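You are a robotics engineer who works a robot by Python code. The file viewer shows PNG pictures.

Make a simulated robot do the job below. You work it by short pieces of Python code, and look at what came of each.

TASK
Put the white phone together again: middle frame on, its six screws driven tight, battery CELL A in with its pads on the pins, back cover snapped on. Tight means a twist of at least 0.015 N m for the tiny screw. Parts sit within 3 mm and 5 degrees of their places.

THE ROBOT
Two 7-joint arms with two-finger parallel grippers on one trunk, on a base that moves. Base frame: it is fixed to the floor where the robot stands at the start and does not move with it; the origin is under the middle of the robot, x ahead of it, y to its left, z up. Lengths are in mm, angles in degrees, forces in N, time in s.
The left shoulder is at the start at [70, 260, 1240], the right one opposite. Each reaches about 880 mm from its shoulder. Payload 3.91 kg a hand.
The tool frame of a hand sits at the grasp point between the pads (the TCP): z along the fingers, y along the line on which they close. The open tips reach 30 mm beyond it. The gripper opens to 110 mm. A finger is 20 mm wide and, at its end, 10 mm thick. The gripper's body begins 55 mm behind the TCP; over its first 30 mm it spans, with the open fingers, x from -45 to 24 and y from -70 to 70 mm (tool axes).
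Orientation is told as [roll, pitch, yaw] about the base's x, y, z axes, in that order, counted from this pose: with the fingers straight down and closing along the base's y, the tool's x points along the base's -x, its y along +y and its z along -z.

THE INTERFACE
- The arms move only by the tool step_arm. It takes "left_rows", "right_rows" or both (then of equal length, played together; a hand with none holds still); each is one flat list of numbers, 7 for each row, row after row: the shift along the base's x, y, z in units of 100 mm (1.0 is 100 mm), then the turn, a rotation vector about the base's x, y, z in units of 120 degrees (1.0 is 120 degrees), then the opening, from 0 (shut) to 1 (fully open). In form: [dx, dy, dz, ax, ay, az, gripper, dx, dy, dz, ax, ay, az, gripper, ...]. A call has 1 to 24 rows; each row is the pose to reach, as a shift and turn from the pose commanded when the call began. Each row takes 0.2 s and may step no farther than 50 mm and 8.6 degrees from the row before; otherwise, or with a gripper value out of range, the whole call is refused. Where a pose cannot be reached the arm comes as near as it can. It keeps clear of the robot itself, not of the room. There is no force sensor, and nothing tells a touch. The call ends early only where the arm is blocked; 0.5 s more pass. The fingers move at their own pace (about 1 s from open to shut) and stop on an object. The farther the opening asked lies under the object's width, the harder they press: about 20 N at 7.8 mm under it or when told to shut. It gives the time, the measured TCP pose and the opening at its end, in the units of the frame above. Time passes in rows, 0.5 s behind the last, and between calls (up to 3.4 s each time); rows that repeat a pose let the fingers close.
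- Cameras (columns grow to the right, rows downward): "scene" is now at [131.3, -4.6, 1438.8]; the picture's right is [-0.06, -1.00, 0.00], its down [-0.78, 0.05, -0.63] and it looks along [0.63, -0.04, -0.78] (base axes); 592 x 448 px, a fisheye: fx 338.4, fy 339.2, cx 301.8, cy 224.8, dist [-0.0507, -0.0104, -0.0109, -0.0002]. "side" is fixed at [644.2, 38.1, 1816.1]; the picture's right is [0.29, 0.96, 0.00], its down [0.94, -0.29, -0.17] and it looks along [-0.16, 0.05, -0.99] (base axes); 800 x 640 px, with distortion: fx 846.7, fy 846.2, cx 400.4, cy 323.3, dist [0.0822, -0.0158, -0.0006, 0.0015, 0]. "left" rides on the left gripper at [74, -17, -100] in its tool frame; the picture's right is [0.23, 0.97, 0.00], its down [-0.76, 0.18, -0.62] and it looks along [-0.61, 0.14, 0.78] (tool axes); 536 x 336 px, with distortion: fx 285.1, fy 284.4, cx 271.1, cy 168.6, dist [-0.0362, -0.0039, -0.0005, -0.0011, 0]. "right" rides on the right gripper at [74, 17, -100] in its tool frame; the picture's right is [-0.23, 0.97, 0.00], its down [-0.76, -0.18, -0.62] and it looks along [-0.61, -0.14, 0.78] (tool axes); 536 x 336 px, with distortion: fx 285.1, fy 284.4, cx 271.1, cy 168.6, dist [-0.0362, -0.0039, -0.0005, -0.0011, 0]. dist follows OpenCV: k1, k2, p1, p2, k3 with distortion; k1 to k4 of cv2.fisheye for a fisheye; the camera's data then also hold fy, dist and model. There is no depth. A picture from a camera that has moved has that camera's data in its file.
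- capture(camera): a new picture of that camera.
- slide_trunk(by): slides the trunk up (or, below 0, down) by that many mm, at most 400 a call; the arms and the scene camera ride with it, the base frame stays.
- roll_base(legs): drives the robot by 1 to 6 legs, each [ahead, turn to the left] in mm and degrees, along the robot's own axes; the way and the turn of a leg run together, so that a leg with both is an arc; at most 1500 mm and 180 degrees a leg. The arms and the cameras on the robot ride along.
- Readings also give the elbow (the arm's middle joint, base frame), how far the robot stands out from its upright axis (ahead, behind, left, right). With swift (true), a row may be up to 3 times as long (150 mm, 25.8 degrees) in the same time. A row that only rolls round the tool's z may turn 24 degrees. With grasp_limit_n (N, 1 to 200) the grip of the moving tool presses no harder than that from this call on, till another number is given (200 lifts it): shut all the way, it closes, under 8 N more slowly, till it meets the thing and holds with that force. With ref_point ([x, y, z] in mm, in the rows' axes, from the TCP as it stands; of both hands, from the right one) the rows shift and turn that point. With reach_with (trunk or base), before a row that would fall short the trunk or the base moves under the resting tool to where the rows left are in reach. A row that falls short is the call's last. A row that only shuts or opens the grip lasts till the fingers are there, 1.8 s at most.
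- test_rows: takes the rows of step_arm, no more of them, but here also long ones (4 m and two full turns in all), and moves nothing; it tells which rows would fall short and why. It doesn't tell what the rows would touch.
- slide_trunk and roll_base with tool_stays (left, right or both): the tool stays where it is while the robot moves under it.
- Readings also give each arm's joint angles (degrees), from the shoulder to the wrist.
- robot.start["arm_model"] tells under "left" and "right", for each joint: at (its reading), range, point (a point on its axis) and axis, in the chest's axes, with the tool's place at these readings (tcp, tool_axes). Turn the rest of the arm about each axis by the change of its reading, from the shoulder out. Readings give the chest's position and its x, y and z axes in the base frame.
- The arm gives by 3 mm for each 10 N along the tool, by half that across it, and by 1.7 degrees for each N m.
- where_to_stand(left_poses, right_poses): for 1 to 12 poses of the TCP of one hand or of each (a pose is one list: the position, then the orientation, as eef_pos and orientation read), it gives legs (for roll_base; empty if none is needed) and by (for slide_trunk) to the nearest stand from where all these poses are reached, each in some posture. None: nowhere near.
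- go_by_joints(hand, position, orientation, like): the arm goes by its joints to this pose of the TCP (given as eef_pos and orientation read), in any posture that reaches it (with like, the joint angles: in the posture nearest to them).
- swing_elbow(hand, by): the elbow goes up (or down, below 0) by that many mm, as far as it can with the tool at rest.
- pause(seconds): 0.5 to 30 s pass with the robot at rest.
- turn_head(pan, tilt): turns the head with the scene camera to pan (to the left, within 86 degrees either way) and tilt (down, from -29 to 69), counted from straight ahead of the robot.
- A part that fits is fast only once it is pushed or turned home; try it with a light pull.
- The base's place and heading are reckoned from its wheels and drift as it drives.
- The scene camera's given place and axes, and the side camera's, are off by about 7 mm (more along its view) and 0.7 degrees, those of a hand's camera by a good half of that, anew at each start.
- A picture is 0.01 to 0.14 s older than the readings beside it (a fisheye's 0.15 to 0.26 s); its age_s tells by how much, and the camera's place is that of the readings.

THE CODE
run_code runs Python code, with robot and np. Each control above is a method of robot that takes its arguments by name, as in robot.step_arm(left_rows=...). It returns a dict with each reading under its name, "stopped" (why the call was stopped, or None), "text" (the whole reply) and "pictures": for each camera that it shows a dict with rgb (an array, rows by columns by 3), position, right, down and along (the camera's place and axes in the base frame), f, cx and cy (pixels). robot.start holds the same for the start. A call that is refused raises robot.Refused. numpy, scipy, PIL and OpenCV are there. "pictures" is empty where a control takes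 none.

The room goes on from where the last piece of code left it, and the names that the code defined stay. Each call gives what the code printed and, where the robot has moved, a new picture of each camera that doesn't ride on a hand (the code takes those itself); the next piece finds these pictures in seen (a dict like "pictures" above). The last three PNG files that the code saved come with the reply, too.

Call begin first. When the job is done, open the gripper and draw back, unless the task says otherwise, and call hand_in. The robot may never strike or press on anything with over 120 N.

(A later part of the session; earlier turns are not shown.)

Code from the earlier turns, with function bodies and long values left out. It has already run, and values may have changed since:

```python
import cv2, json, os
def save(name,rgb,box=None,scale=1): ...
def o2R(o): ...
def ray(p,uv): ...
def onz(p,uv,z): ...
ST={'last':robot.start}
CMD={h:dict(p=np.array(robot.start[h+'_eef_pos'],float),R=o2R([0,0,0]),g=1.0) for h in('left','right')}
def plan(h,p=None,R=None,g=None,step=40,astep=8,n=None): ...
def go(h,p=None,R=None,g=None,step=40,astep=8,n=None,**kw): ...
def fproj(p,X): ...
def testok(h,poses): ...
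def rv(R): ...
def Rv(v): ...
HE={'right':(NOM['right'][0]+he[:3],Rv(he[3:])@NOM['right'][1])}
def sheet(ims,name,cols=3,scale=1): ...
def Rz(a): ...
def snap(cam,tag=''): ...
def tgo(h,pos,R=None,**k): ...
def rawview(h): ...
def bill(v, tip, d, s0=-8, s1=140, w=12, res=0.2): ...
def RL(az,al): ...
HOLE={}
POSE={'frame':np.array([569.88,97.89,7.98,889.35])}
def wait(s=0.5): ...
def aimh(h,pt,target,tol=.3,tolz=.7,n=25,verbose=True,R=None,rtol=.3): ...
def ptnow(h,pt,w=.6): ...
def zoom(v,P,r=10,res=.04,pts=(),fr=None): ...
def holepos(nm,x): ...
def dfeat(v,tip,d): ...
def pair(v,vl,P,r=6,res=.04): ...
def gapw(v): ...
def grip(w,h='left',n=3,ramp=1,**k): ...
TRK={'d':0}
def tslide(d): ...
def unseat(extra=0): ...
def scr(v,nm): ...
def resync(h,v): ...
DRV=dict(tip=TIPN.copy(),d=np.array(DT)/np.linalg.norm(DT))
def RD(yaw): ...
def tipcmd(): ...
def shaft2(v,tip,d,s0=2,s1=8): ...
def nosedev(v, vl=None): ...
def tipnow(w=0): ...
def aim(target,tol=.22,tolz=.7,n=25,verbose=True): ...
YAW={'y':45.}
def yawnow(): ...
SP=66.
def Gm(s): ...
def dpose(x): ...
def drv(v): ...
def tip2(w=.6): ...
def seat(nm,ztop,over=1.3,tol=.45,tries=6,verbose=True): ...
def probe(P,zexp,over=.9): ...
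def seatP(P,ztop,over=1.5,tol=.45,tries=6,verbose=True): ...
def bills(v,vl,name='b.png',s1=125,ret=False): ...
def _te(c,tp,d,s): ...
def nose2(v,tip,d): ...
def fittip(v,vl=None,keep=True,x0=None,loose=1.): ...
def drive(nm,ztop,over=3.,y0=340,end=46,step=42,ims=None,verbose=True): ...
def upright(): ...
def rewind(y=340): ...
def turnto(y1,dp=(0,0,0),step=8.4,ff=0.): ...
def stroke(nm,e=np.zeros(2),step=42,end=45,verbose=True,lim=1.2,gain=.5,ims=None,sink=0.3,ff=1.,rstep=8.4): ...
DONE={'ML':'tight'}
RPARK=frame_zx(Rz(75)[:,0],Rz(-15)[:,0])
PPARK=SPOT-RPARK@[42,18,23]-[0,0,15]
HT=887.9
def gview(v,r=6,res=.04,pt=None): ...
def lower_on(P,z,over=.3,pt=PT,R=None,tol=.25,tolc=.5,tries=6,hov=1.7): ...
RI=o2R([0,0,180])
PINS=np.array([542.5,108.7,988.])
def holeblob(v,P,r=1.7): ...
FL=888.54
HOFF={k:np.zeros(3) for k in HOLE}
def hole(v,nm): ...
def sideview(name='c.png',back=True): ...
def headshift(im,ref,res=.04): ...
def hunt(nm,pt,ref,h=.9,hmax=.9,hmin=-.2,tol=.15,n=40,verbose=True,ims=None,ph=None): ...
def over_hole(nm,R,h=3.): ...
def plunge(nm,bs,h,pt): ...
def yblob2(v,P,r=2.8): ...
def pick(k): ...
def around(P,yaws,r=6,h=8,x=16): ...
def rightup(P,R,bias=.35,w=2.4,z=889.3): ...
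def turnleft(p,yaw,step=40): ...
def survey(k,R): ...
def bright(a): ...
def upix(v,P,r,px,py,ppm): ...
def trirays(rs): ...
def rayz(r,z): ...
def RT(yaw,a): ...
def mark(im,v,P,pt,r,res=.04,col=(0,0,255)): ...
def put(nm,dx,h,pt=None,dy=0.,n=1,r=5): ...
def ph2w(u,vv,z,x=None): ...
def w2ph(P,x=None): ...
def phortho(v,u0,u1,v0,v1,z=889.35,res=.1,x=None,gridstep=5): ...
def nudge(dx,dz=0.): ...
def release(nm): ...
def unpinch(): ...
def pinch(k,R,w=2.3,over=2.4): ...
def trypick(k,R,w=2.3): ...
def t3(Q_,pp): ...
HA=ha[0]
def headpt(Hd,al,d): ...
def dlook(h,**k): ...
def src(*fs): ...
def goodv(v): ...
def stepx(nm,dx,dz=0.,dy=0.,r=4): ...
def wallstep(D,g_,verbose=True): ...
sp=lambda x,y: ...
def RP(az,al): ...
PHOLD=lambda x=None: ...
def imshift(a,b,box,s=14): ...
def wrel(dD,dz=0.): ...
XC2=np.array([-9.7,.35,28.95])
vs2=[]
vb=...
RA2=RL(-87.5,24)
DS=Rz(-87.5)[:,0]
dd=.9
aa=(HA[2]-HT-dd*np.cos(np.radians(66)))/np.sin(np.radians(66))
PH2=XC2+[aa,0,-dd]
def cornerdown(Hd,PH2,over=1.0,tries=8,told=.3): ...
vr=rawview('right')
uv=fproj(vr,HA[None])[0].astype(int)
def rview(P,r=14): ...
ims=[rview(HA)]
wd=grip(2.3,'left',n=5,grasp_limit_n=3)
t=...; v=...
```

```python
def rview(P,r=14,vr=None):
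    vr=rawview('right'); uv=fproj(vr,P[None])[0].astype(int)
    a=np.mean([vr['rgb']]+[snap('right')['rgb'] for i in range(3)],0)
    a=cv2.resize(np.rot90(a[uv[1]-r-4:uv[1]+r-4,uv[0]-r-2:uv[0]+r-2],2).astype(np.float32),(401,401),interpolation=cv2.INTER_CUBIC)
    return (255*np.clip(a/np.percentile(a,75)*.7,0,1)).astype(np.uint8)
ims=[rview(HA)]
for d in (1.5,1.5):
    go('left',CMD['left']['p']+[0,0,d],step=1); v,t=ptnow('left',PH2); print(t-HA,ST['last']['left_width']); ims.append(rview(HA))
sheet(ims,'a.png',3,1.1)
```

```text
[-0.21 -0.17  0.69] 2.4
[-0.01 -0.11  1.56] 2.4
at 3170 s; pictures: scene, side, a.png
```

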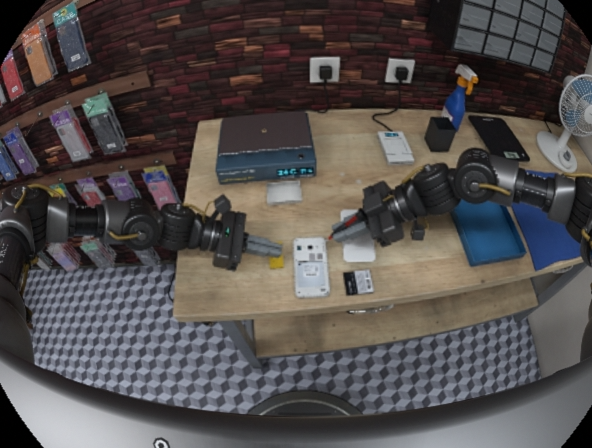

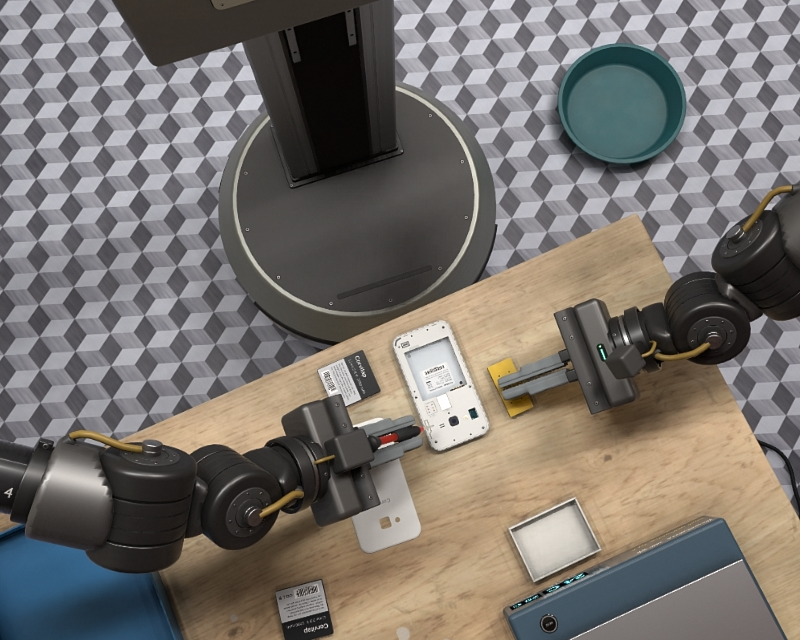

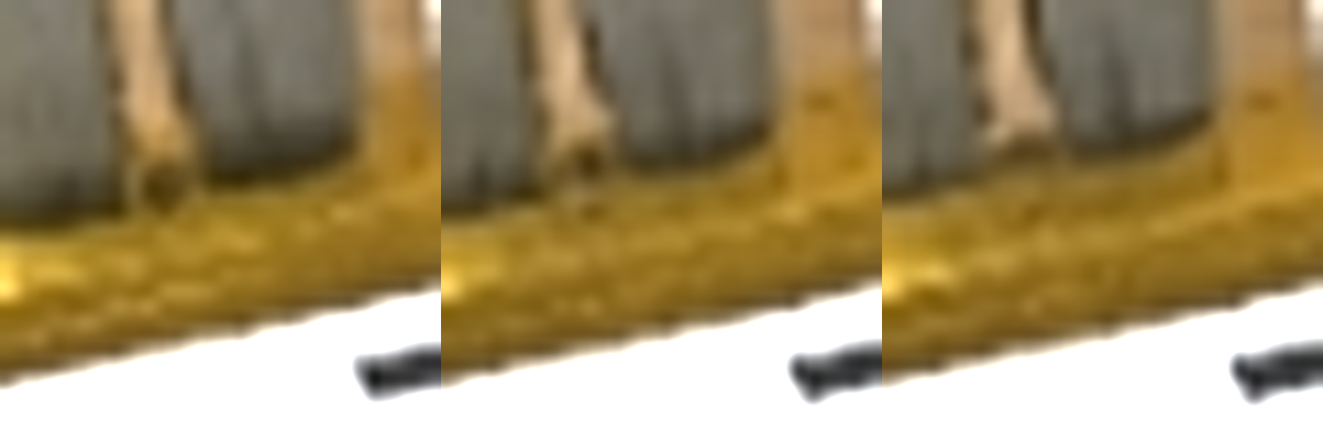

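```python
ims=[]
for d in (2,2.5):
    go('left',CMD['left']['p']+[0,0,d],step=1); v,t=ptnow('left',PH2); print(t-HA,ST['last']['left_width']); ims.append(rview(HA+[0,0,2]))
ims.append(cv2.resize(bright(gview(v,7,.035,PH2+[0,0,2])),(401,401)))
sheet(ims,'a.png',3,1.1)
```

```text
[ 0.21 -0.03  3.41] 2.4
[ 1.34 -0.08  5.52] 2.4
at 3173 s; pictures: scene, side, a.png
```

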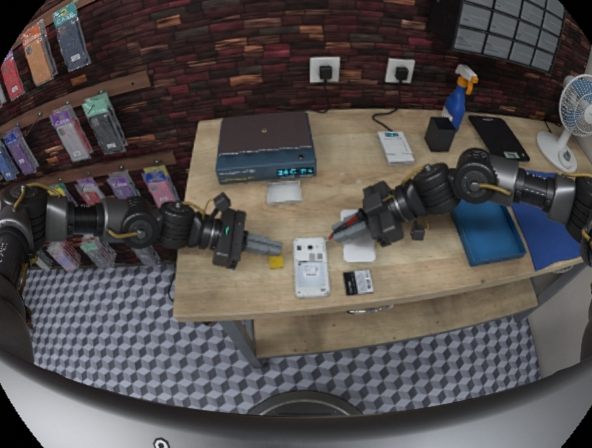

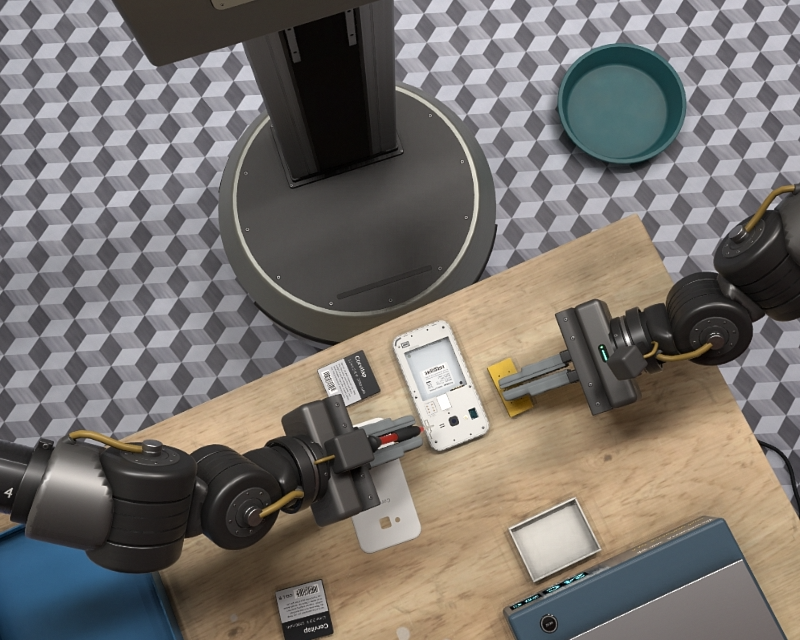

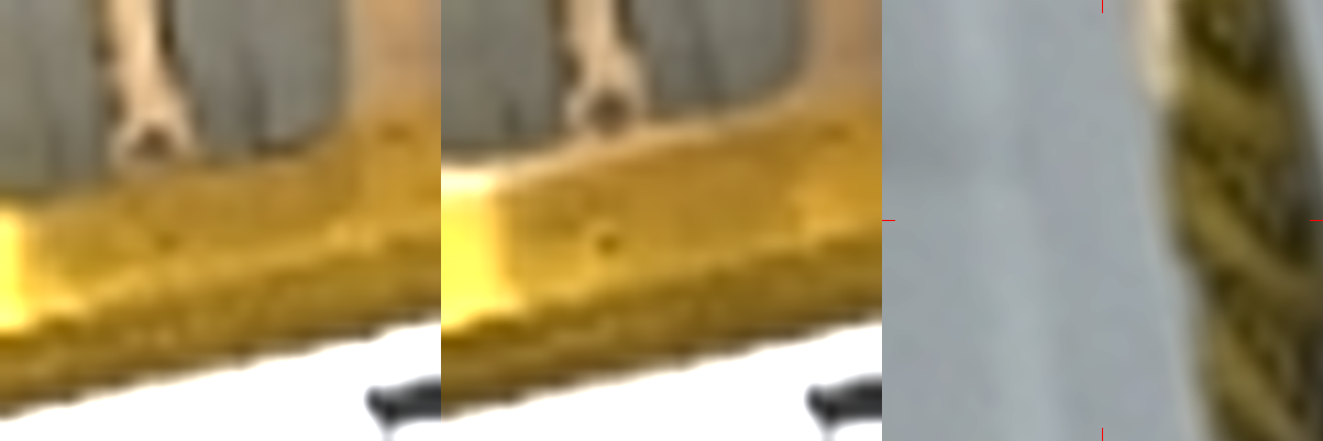

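```python
assert tgo('right',CMD['right']['p']+[0,-80,50],step=25) and tgo('right',PPARK+[0,-20,0],RPARK,step=25)
tslide(-TRK['d'])
assert tgo('left',[585,165,945],o2R([0,0,95]),step=10,astep=5)
print(PINS,RI,ST['last']['left_width'])
PH=PH2.copy(); vl,vr=sideview(); print(ST['last']['left_width'])
```

```text
[542.5 108.7 988. ] [[ 1. -0.  0.]
 [-0. -1.  0.]
 [ 0.  0. -1.]] 2.4
2.4
at 3193 s; pictures: scene, side, c.png
```

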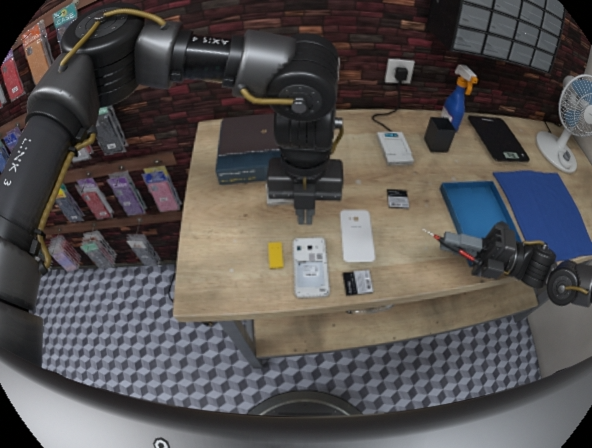

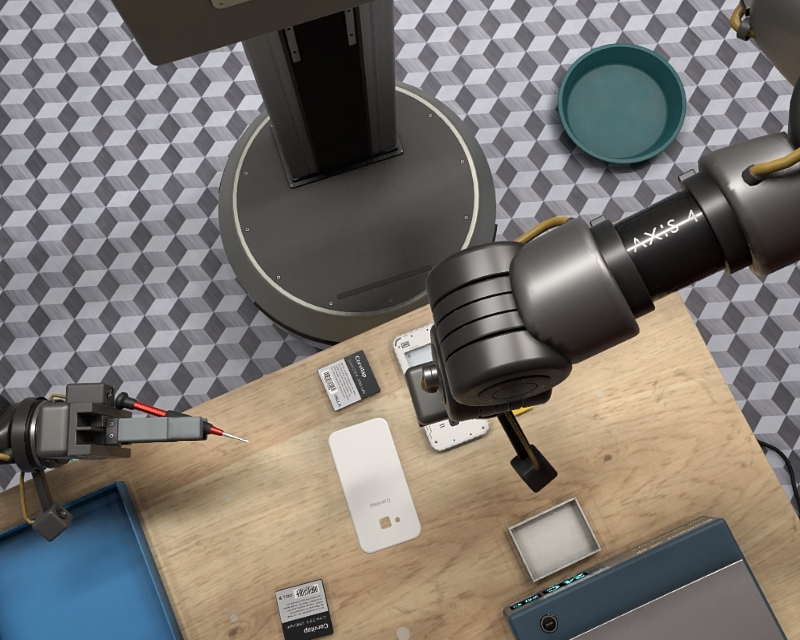

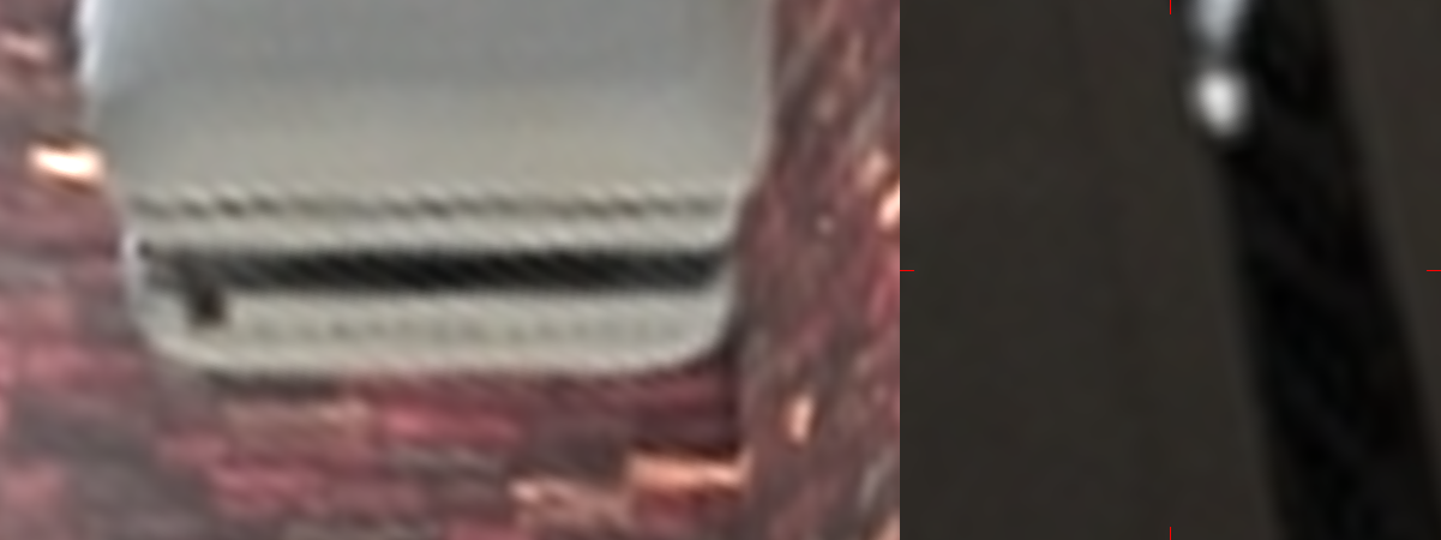

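```python
PS=np.array([-7.45,.35,30.65]); HOFF['BR']=np.zeros(3); fy=POSE['frame'][2]
RB=RT(90+fy,-10); H0=holepos('BR',POSE['frame']); XB=o2R([0,0,90+fy])[:,0]
print(RB.round(2))
assert tgo('left',[560,120,990],o2R([0,0,135]),step=15,astep=5) and tgo('left',H0+[0,0,12]-XB*24-RB@PS,RB,step=12,astep=5)
v,t=aimh('left',PS,lambda v:hole(v,'BR')+[0,0,8]-XB*24,tol=1.5,tolz=1.5,R=RB,rtol=.4,n=4); POSE['frame']=v['obj']['frame'].copy(); print(v['cnt'],POSE['frame'],ST['last']['left_width'])
sheet([cv2.resize(bright(phortho(v,-59,-51,-31.7,-23.7,res=.02,gridstep=1)),(400,400)),cv2.resize(v['rgb'],(638,400))[:,120:520]],'a.png',2,1.4)
```

```text
[[ 0.08 -1.   -0.01]
 [-0.98 -0.08  0.17]
 [-0.17  0.   -0.98]]
aim left 1 [512.33  98.97 896.05] err [ 0.28 -0.06  0.49] [ 0.24 -0.08 -0.17]
[38, 32] [566.97 107.48   5.12 889.35] 2.4
at 3200 s; pictures: scene, side, a.png
```

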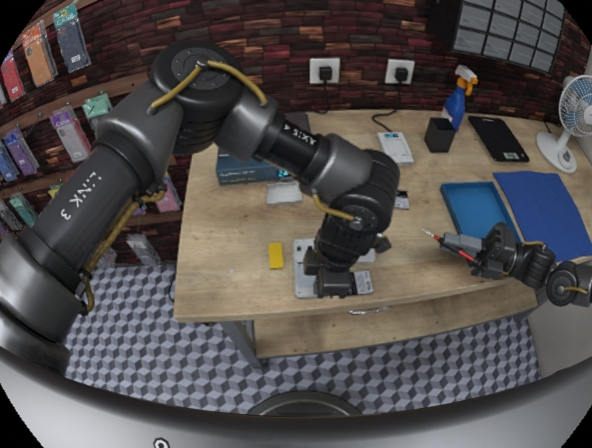

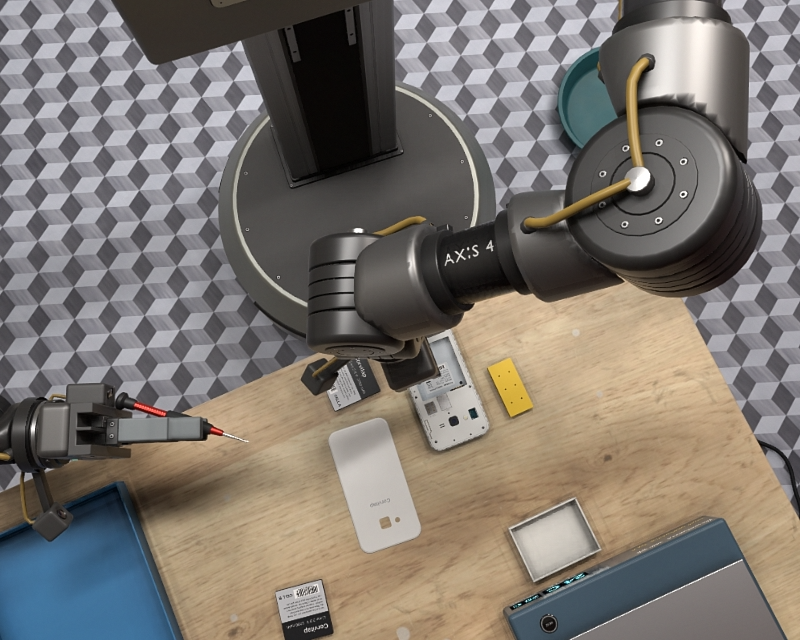

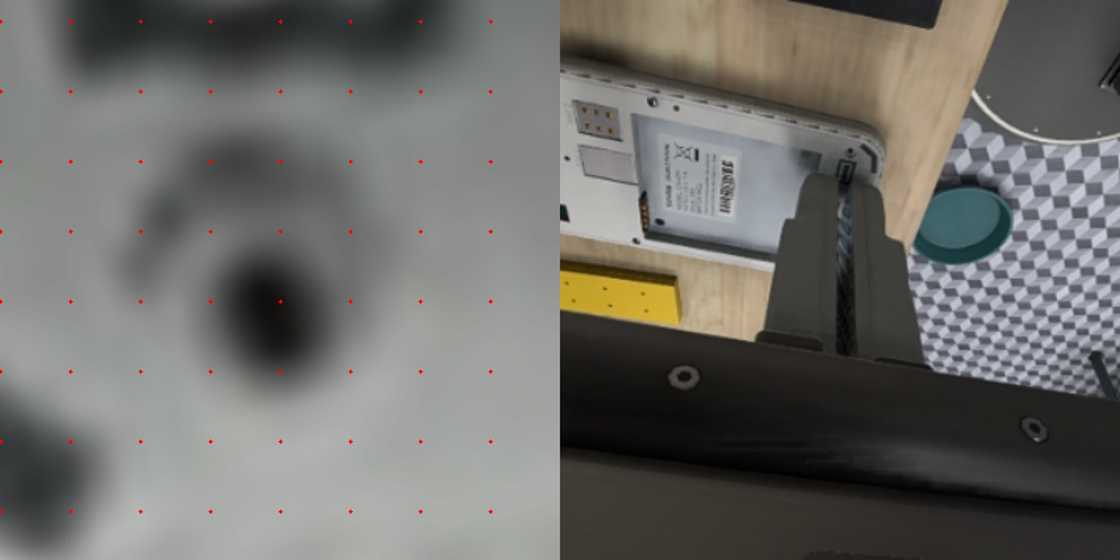

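```python
HOLE['BR']=(-55.22,-27.65)
v,t=aimh('left',PS,lambda v:hole(v,'BR')+[0,0,5],tol=.8,tolz=.8,R=RB,rtol=.35,n=6)
def dip(nm,h=.3,hov=2.2):
    v,t=aimh('left',PS,lambda v:hole(v,nm)+[0,0,hov],tol=.22,tolz=.6,n=30)
    tslide(FL+h-t[2]); v,t=ptnow('left',PS); e=t-hole(v,nm); print('dip',(o2R([0,0,90+fy]).T@e)*[1,1,-1],v['obj']['frame'],ST['last']['left_width'])
    return v,t
v,t=dip('BR',.5)
save('a.png',bright(gview(v,12,.04,PH2)),None,1)
```

```text
aim left 3 [514.75  75.33 893.49] err [-0.39 -0.05  0.05] [ 0.25 -0.05 -0.17]
aim left 10 [514.1   75.51 890.58] err [0.07 0.03 0.16] [0. 0. 0.]
dip [ 0.4  -0.05  1.16] [566.83 107.88   4.87 889.35] 1.9
at 3217 s; pictures: scene, side, a.png
```

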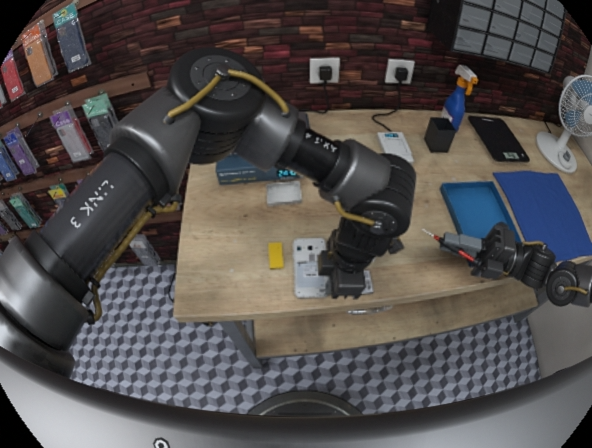

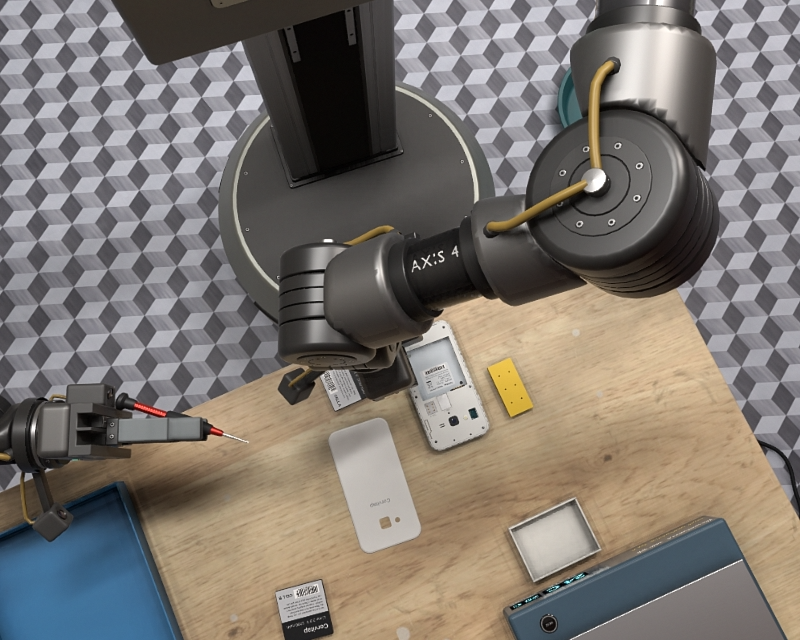

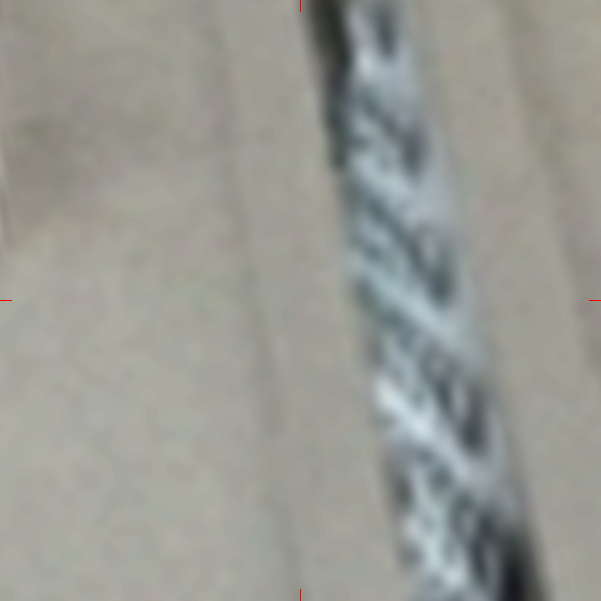

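```python
tslide(-TRK['d']); go('left',CMD['left']['p']+[0,0,5],step=2); go('left',CMD['left']['p']+[0,0,4]-XB*26,step=15)
v,t=ptnow('left',PS); POSE['frame']=v['obj']['frame'].copy()
sheet([bright(zoom(v,holepos(k,POSE['frame'])+[0,0,.5],8,.04,[holepos(k,POSE['frame'])+[0,0,1.2]])[0]) for k in ('BR','MR')],'a.png',2,1.3); save('b.png',v['rgb'],None,2)
```

```text
at 3220 s; pictures: scene, side, a.png, b.png
```

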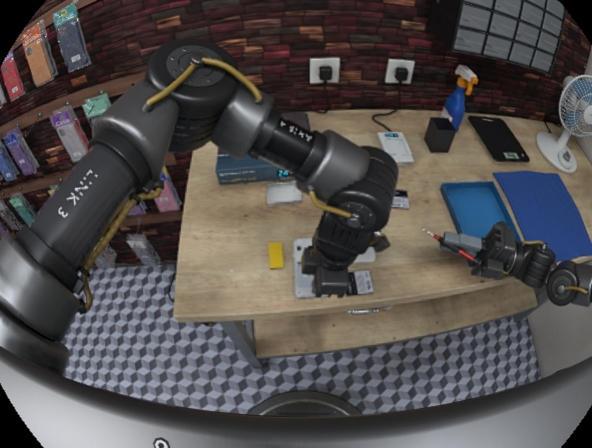

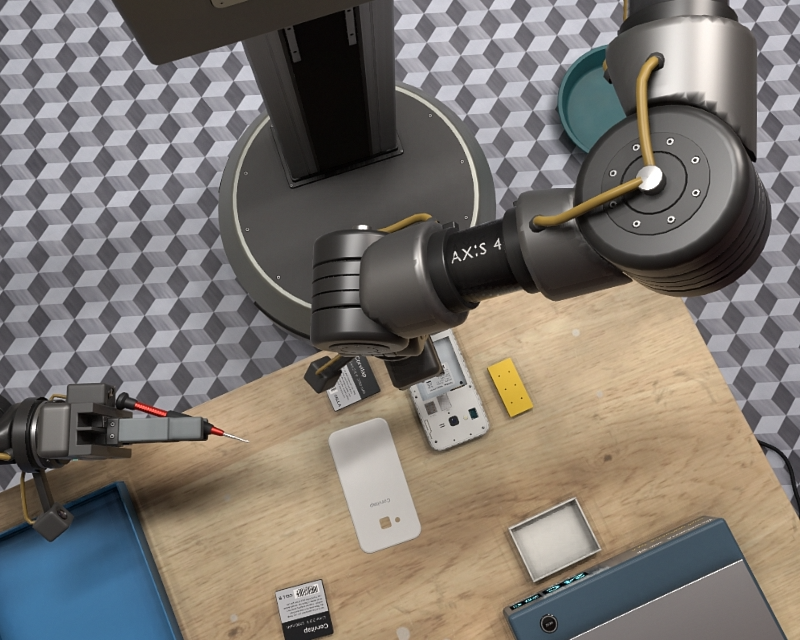

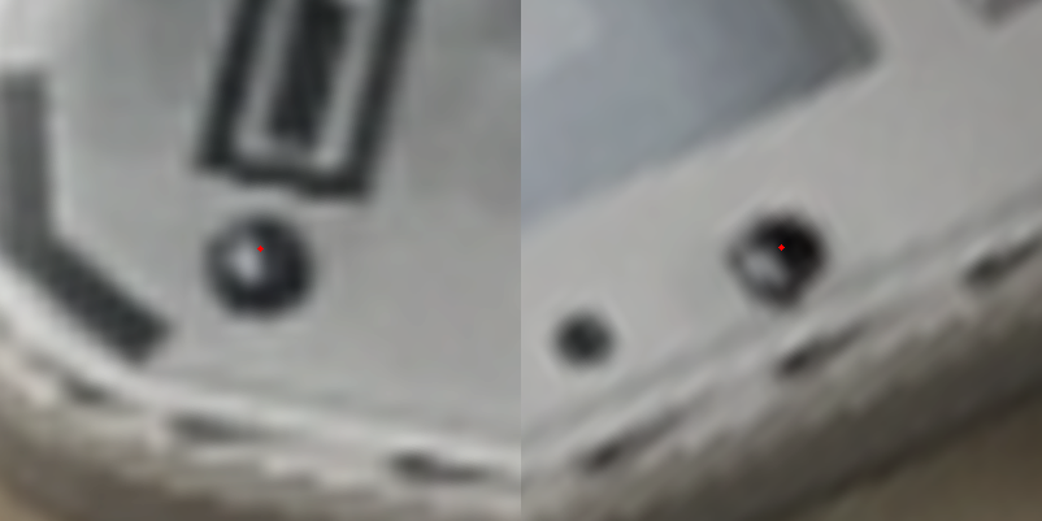

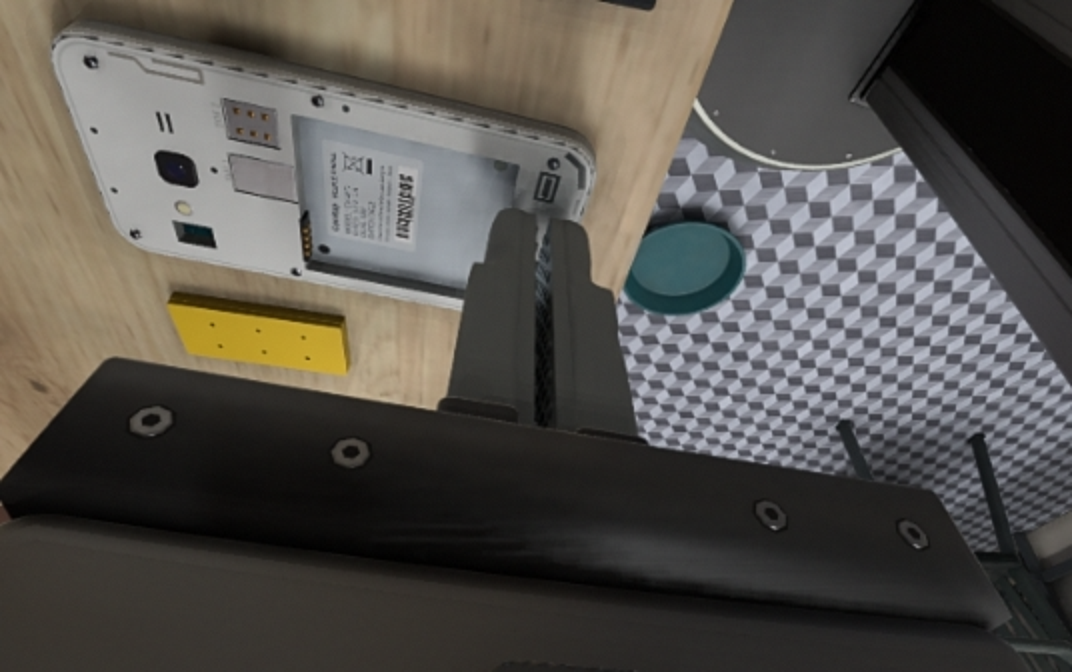

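```python
DONE['BR']='placed'
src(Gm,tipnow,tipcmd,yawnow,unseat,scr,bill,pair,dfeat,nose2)
s_=seen['side']; vr=rawview('right'); save('b.png',s_['rgb'][370:480,20:260],None,5); print(SP)
save('a.png',vr['rgb'][30:250,180:360],None,3)
```

```text
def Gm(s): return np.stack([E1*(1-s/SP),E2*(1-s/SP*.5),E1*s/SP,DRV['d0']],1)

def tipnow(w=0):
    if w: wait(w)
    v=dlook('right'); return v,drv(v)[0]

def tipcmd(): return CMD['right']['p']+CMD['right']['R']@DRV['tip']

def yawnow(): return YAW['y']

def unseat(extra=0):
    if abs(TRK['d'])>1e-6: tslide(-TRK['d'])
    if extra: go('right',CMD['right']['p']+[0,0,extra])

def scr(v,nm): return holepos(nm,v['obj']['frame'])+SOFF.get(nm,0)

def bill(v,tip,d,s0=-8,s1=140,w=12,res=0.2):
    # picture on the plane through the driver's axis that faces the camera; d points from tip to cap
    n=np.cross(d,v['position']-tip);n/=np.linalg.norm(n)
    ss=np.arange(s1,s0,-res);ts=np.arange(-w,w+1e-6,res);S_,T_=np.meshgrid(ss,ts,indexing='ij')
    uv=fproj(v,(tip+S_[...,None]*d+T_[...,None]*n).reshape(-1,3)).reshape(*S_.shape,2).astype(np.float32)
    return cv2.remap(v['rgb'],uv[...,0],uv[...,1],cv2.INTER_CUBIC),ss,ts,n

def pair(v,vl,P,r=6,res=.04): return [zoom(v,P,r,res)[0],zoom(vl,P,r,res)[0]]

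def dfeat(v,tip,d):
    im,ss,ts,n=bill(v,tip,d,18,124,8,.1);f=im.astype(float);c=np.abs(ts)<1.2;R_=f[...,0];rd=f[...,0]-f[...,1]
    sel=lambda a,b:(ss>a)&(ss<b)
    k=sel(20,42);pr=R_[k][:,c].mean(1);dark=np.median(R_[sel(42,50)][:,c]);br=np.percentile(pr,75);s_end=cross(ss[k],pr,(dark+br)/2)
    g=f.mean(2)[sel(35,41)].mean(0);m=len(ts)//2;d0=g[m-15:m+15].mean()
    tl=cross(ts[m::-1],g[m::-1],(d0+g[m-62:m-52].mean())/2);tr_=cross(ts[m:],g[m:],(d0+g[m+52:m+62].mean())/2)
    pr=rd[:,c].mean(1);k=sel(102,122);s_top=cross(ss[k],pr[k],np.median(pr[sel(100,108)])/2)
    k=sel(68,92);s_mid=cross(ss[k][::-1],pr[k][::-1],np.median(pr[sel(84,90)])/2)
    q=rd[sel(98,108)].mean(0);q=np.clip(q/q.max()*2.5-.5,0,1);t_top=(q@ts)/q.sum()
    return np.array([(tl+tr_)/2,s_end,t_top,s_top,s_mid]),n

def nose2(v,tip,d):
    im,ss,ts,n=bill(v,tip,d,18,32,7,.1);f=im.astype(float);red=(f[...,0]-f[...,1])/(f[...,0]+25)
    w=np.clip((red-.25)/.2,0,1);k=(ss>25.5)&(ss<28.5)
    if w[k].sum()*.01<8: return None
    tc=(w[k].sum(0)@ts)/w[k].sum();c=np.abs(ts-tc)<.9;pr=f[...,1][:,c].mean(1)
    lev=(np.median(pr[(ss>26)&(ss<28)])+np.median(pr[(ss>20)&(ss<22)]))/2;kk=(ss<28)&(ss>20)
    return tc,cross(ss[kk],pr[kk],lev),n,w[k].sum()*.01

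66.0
at 3220 s; pictures: b.png, a.png
```

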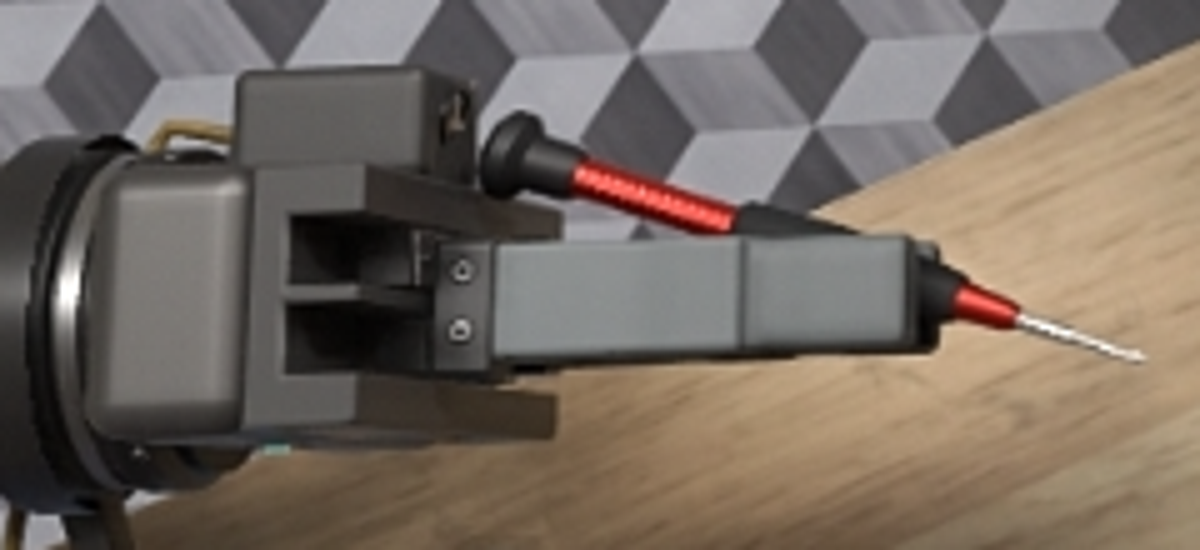

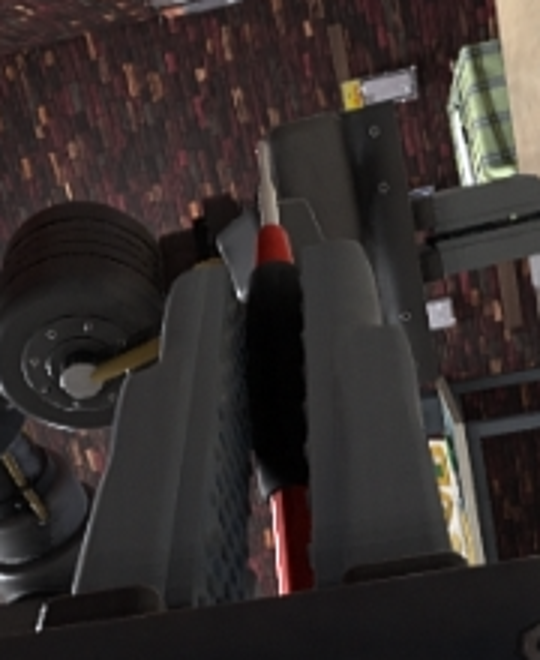

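```python
zt=vr['p'][2]
Tt=onz(s_,sp(1145,358),zt); Ct=onz(s_,sp(483,152),zt); Fm=(onz(s_,sp(918,237),zt+15)+onz(s_,sp(921,347),zt+15))/2; Rr=vr['R']
tp_=Rr.T@(Tt-Fm)+[0,0,29.3]; cp_=Rr.T@(Ct-Fm)+[0,0,29.3]; print(tp_,cp_)
d=Rr.T@ray(vr,np.array([180+263/3-.33,30+141/3-.33]))[0]; c=HE['right'][0]; TP=c+d*(tp_[2]+1-c[2])/d[2]; print(TP)
DP=(cp_-tp_)*[1,0,1]; DP/=np.linalg.norm(DP); print(DP,np.degrees(np.arctan2(DP[0],DP[2])))
DRV['tip']=TP.copy(); DRV['d']=DP.copy()
# left to the handover pose
assert tgo('left',[540,140,975],o2R([0,0,110]),step=25)
grip(40,'left',n=4,grasp_limit_n=200)
RHO=RL(-55,0); THO=np.array([559.5,171.9,938.])
PL0=THO+[0,0,14]-RHO[:,2]*(17+45)
print(testok('left',plan('left',PL0+[0,0,10],RHO))[:300])
R=RD(215); print(testok('right',plan('right',[560,20,1060],R))[:300])
```

```text
[13.33 15.07 67.82] [-31.09  14.83 -55.32]
[14.54  0.37 68.82]
[-0.34 -0.   -0.94] -160.16477705006724
every row is in reach
every row is in reach
at 3222 s; pictures: scene, side
```

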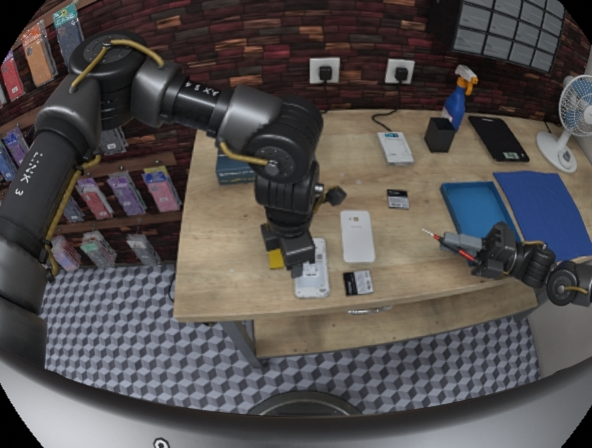

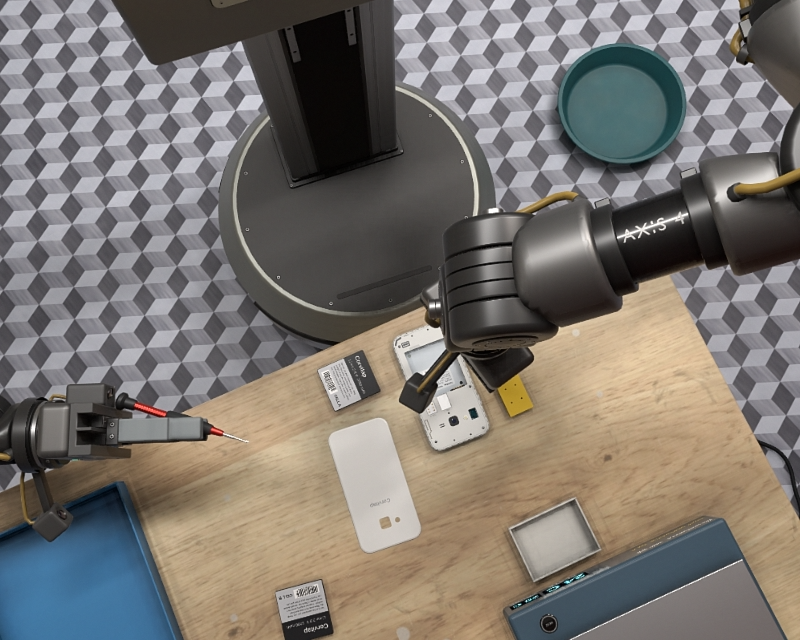

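```python
assert tgo('left',PL0+[0,0,15],RHO,step=20,astep=6) and tgo('left',PL0,RHO)
R=RD(215); YAW['y']=215
assert tgo('right',[560,-20,1060],R,step=25,astep=6) and tgo('right',THO+[0,0,10]-R@TP,R,step=25) and tgo('right',THO-R@TP,R)
wait(.7); vl=dlook('left'); v=dlook('right'); print(vl['p'],CMD['left']['p'],rv(RHO@vl['R'].T),vl['cnt']); print(v['p'],CMD['right']['p'],rv(R@v['R'].T),v['cnt'])
def bills2(v,vl,tp,d,s1=100,name='b.png'):
    ims=[]
    for c_ in (v,vl):
        im,ss,ts,n=bill(c_,v['p']+v['R']@tp,v['R']@d,-8,s1,12,.15); im=im.copy(); im[::10,len(ts)//2]=(0,0,255)
        for s in (0,26,38,84): im[np.argmin(np.abs(ss-s)),::4]=(0,0,255)
        ims.append(im)
    sheet(ims,name,2)
bills2(v,vl,TP,DP); save('a.png',np.vstack([v['rgb'],vl['rgb']]),None,1.4)
```

```text
[526.78 223.76 950.48] [523.94 222.69 952.  ] [ 0.08  0.12 -0.47] [230, 21]
[ 569.85  182.16 1009.31] [ 567.22  177.75 1007.67] [-0.18 -0.34 -0.69] [128, 31]
at 3236 s; pictures: scene, side, b.png, a.png
```

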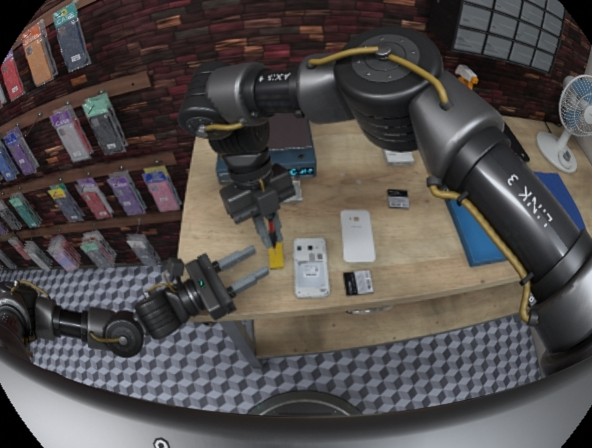

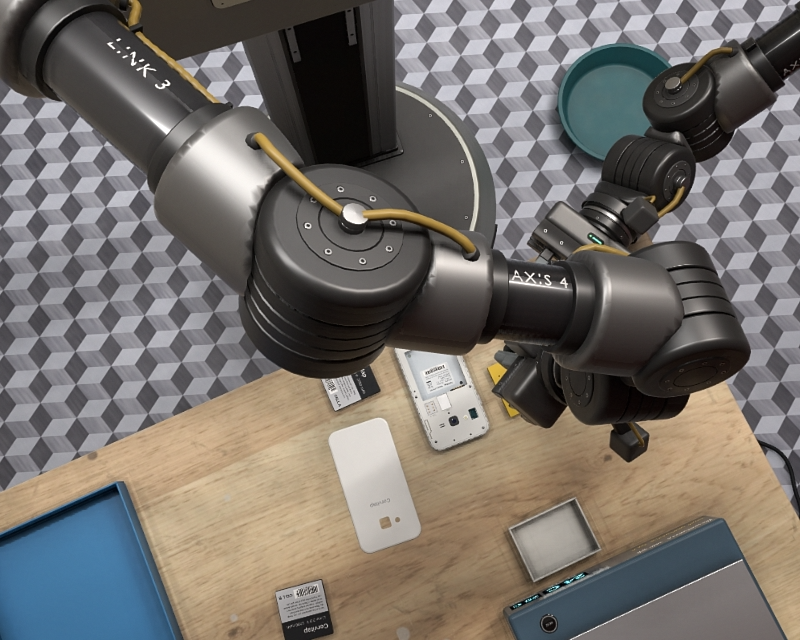

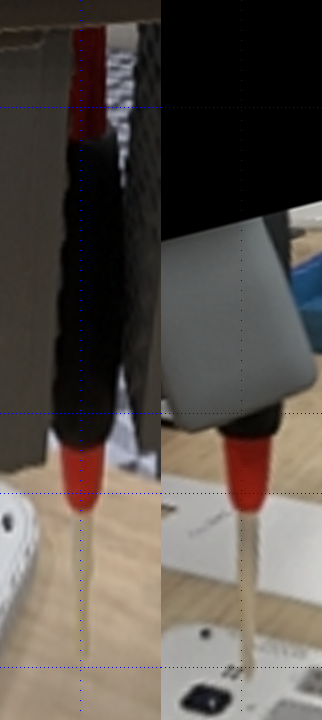

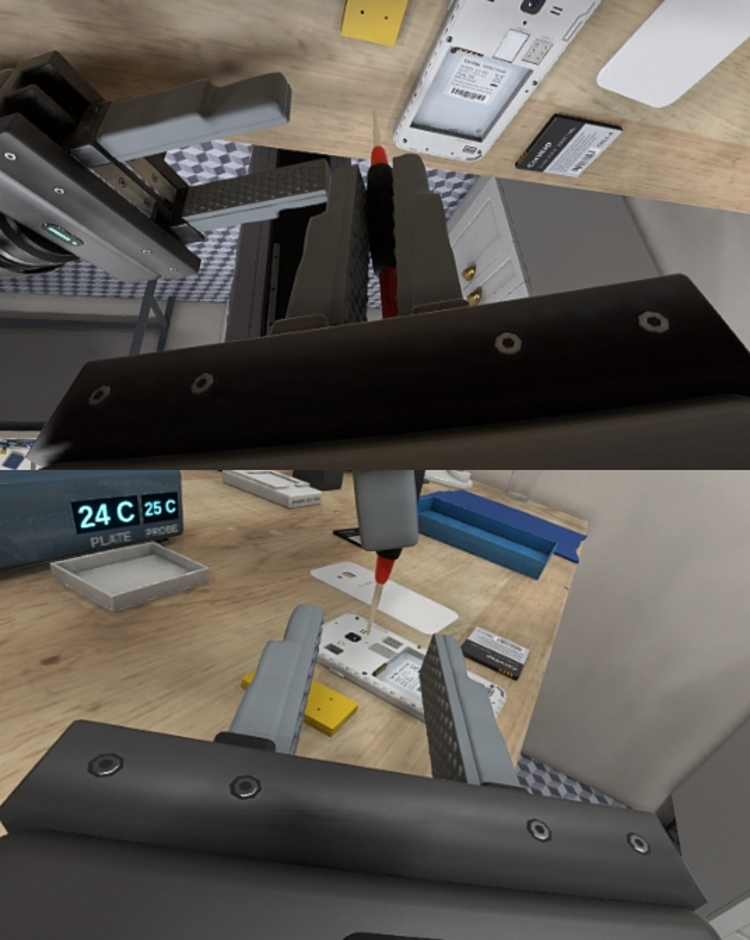

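```python
from scipy.optimize import least_squares
def xfor(tp,d): return least_squares(lambda x: np.r_[dpose(x)[0]-tp,(dpose(x)[1]-d)*60],np.zeros(4)).x
x0=xfor(TP,DP); print(x0); DRV['x']=x0.copy()
for i in range(3): print(fittip(v,vl,loose=4),v['tipT'],v['dT'],v['dres'])
resync('left',vl); resync('right',v); T,D=drv(v); print(T,D)
def lerr(v,vl,s,zt=18.):
    T,D=drv(v); q=vl['R'].T@(T+D*s-vl['p']); dd=vl['R'].T@D; return q-[0,.3,zt],dd
print(lerr(v,vl,12.5))
grip(16,'left',n=3)
for k in range(4):
    e,dd=lerr(v,vl,12.5)
    if k and np.abs(e).max()<.6 and abs(dd[1])<.008: break
    Rn=Rv(vl['R'][:,2]*np.degrees(dd[1]))@CMD['left']['R']
    go('left',CMD['left']['p']+vl['R']@e,Rn,step=12); wait(.6); vl=dlook('left'); v=dlook('right'); v['tipT'],v['dT']=dpose(DRV['x']); print(lerr(v,vl,12.5))
save('a.png',np.vstack([v['rgb'],vl['rgb']]),None,1.4)
```

```text
[11.18  0.43  0.92 12.48]
[10.26  0.11  0.55 10.87] [13.94 -0.04 70.57] [-0.33 -0.   -0.94] [ 1.64 -0.28 -0.41 -0.2  -0.57 -1.91]
[10.27  0.11  0.47 10.79] [13.97 -0.04 70.64] [-0.33 -0.   -0.94] [ 1.81 -0.4  -0.31  0.09 -1.05 -1.16]
[10.27  0.11  0.46 10.79] [13.97 -0.04 70.65] [-0.33 -0.   -0.94] [ 1.82 -0.43 -0.29  0.11 -1.09 -1.1 ]
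[560.61 176.09 938.15] [0.01 0.   1.  ]
(array([ 0.03, -0.31, 40.51]), array([ 1.  , -0.01,  0.01]))
(array([ 0.01, -2.07, -0.38]), array([ 1., -0.,  0.]))
(array([-0.4 ,  0.16,  0.25]), array([1.  , 0.  , 0.01]))
at 3240 s; pictures: scene, side, a.png
```

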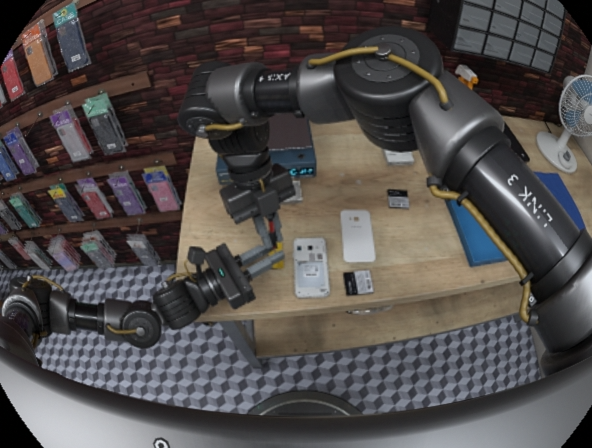

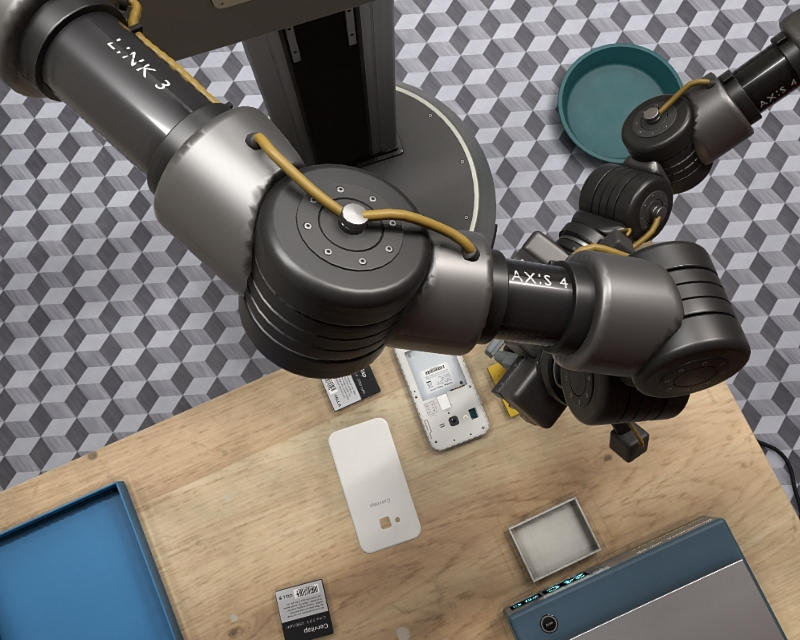

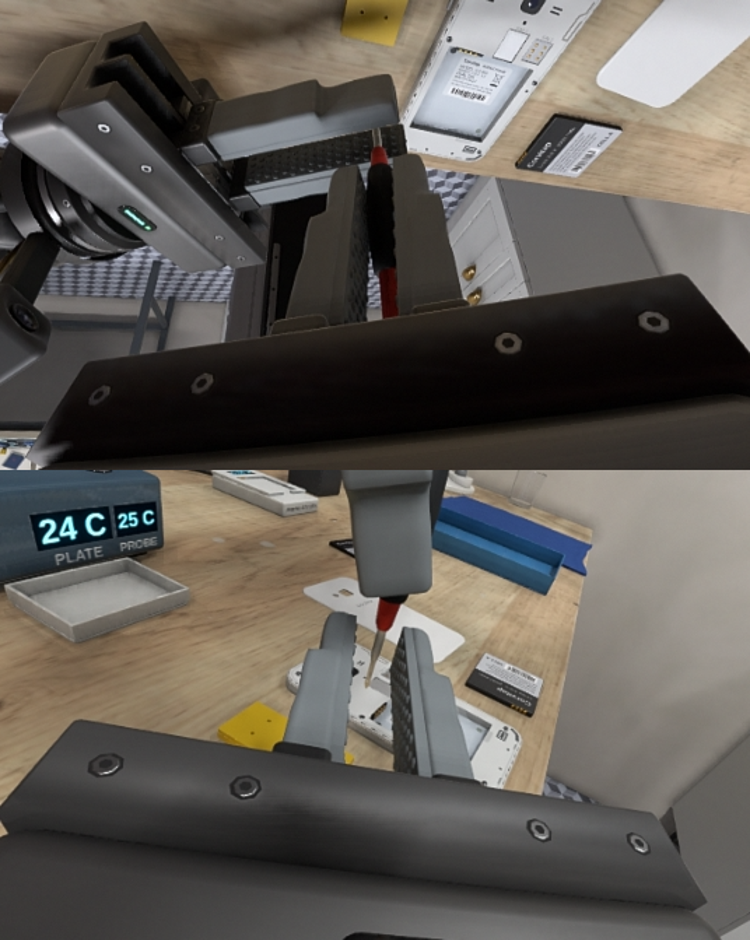

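```python
print(grip(0,'left',n=5,ramp=3)); wait(.4); v=dlook('right'); vl=dlook('left'); fittip(v,vl,loose=3); T,D=drv(v); print(T,D,DRV['x'])
TL_,DL_=vl['R'].T@(T-vl['p']),vl['R'].T@D; print(TL_,DL_)
print(grip(15.5,'right',n=4)); wait(.6); v=dlook('right'); vl=dlook('left')
T,D=vl['p']+vl['R']@TL_,vl['R']@DL_; bills2(v,vl,v['R'].T@(T-v['p']),v['R'].T@D); print(ST['last']['left_width'])
save('a.png',np.vstack([v['rgb'],vl['rgb']]),None,1.4)
```

```text
1.7
[561.74 176.02 937.76] [-0.01 -0.01  1.  ] [11.4   0.22  0.07 10.7 ]
[-13.79  -0.36  18.3 ] [1.   0.02 0.01]
15.0
1.7
at 3245 s; pictures: scene, side, b.png, a.png
```

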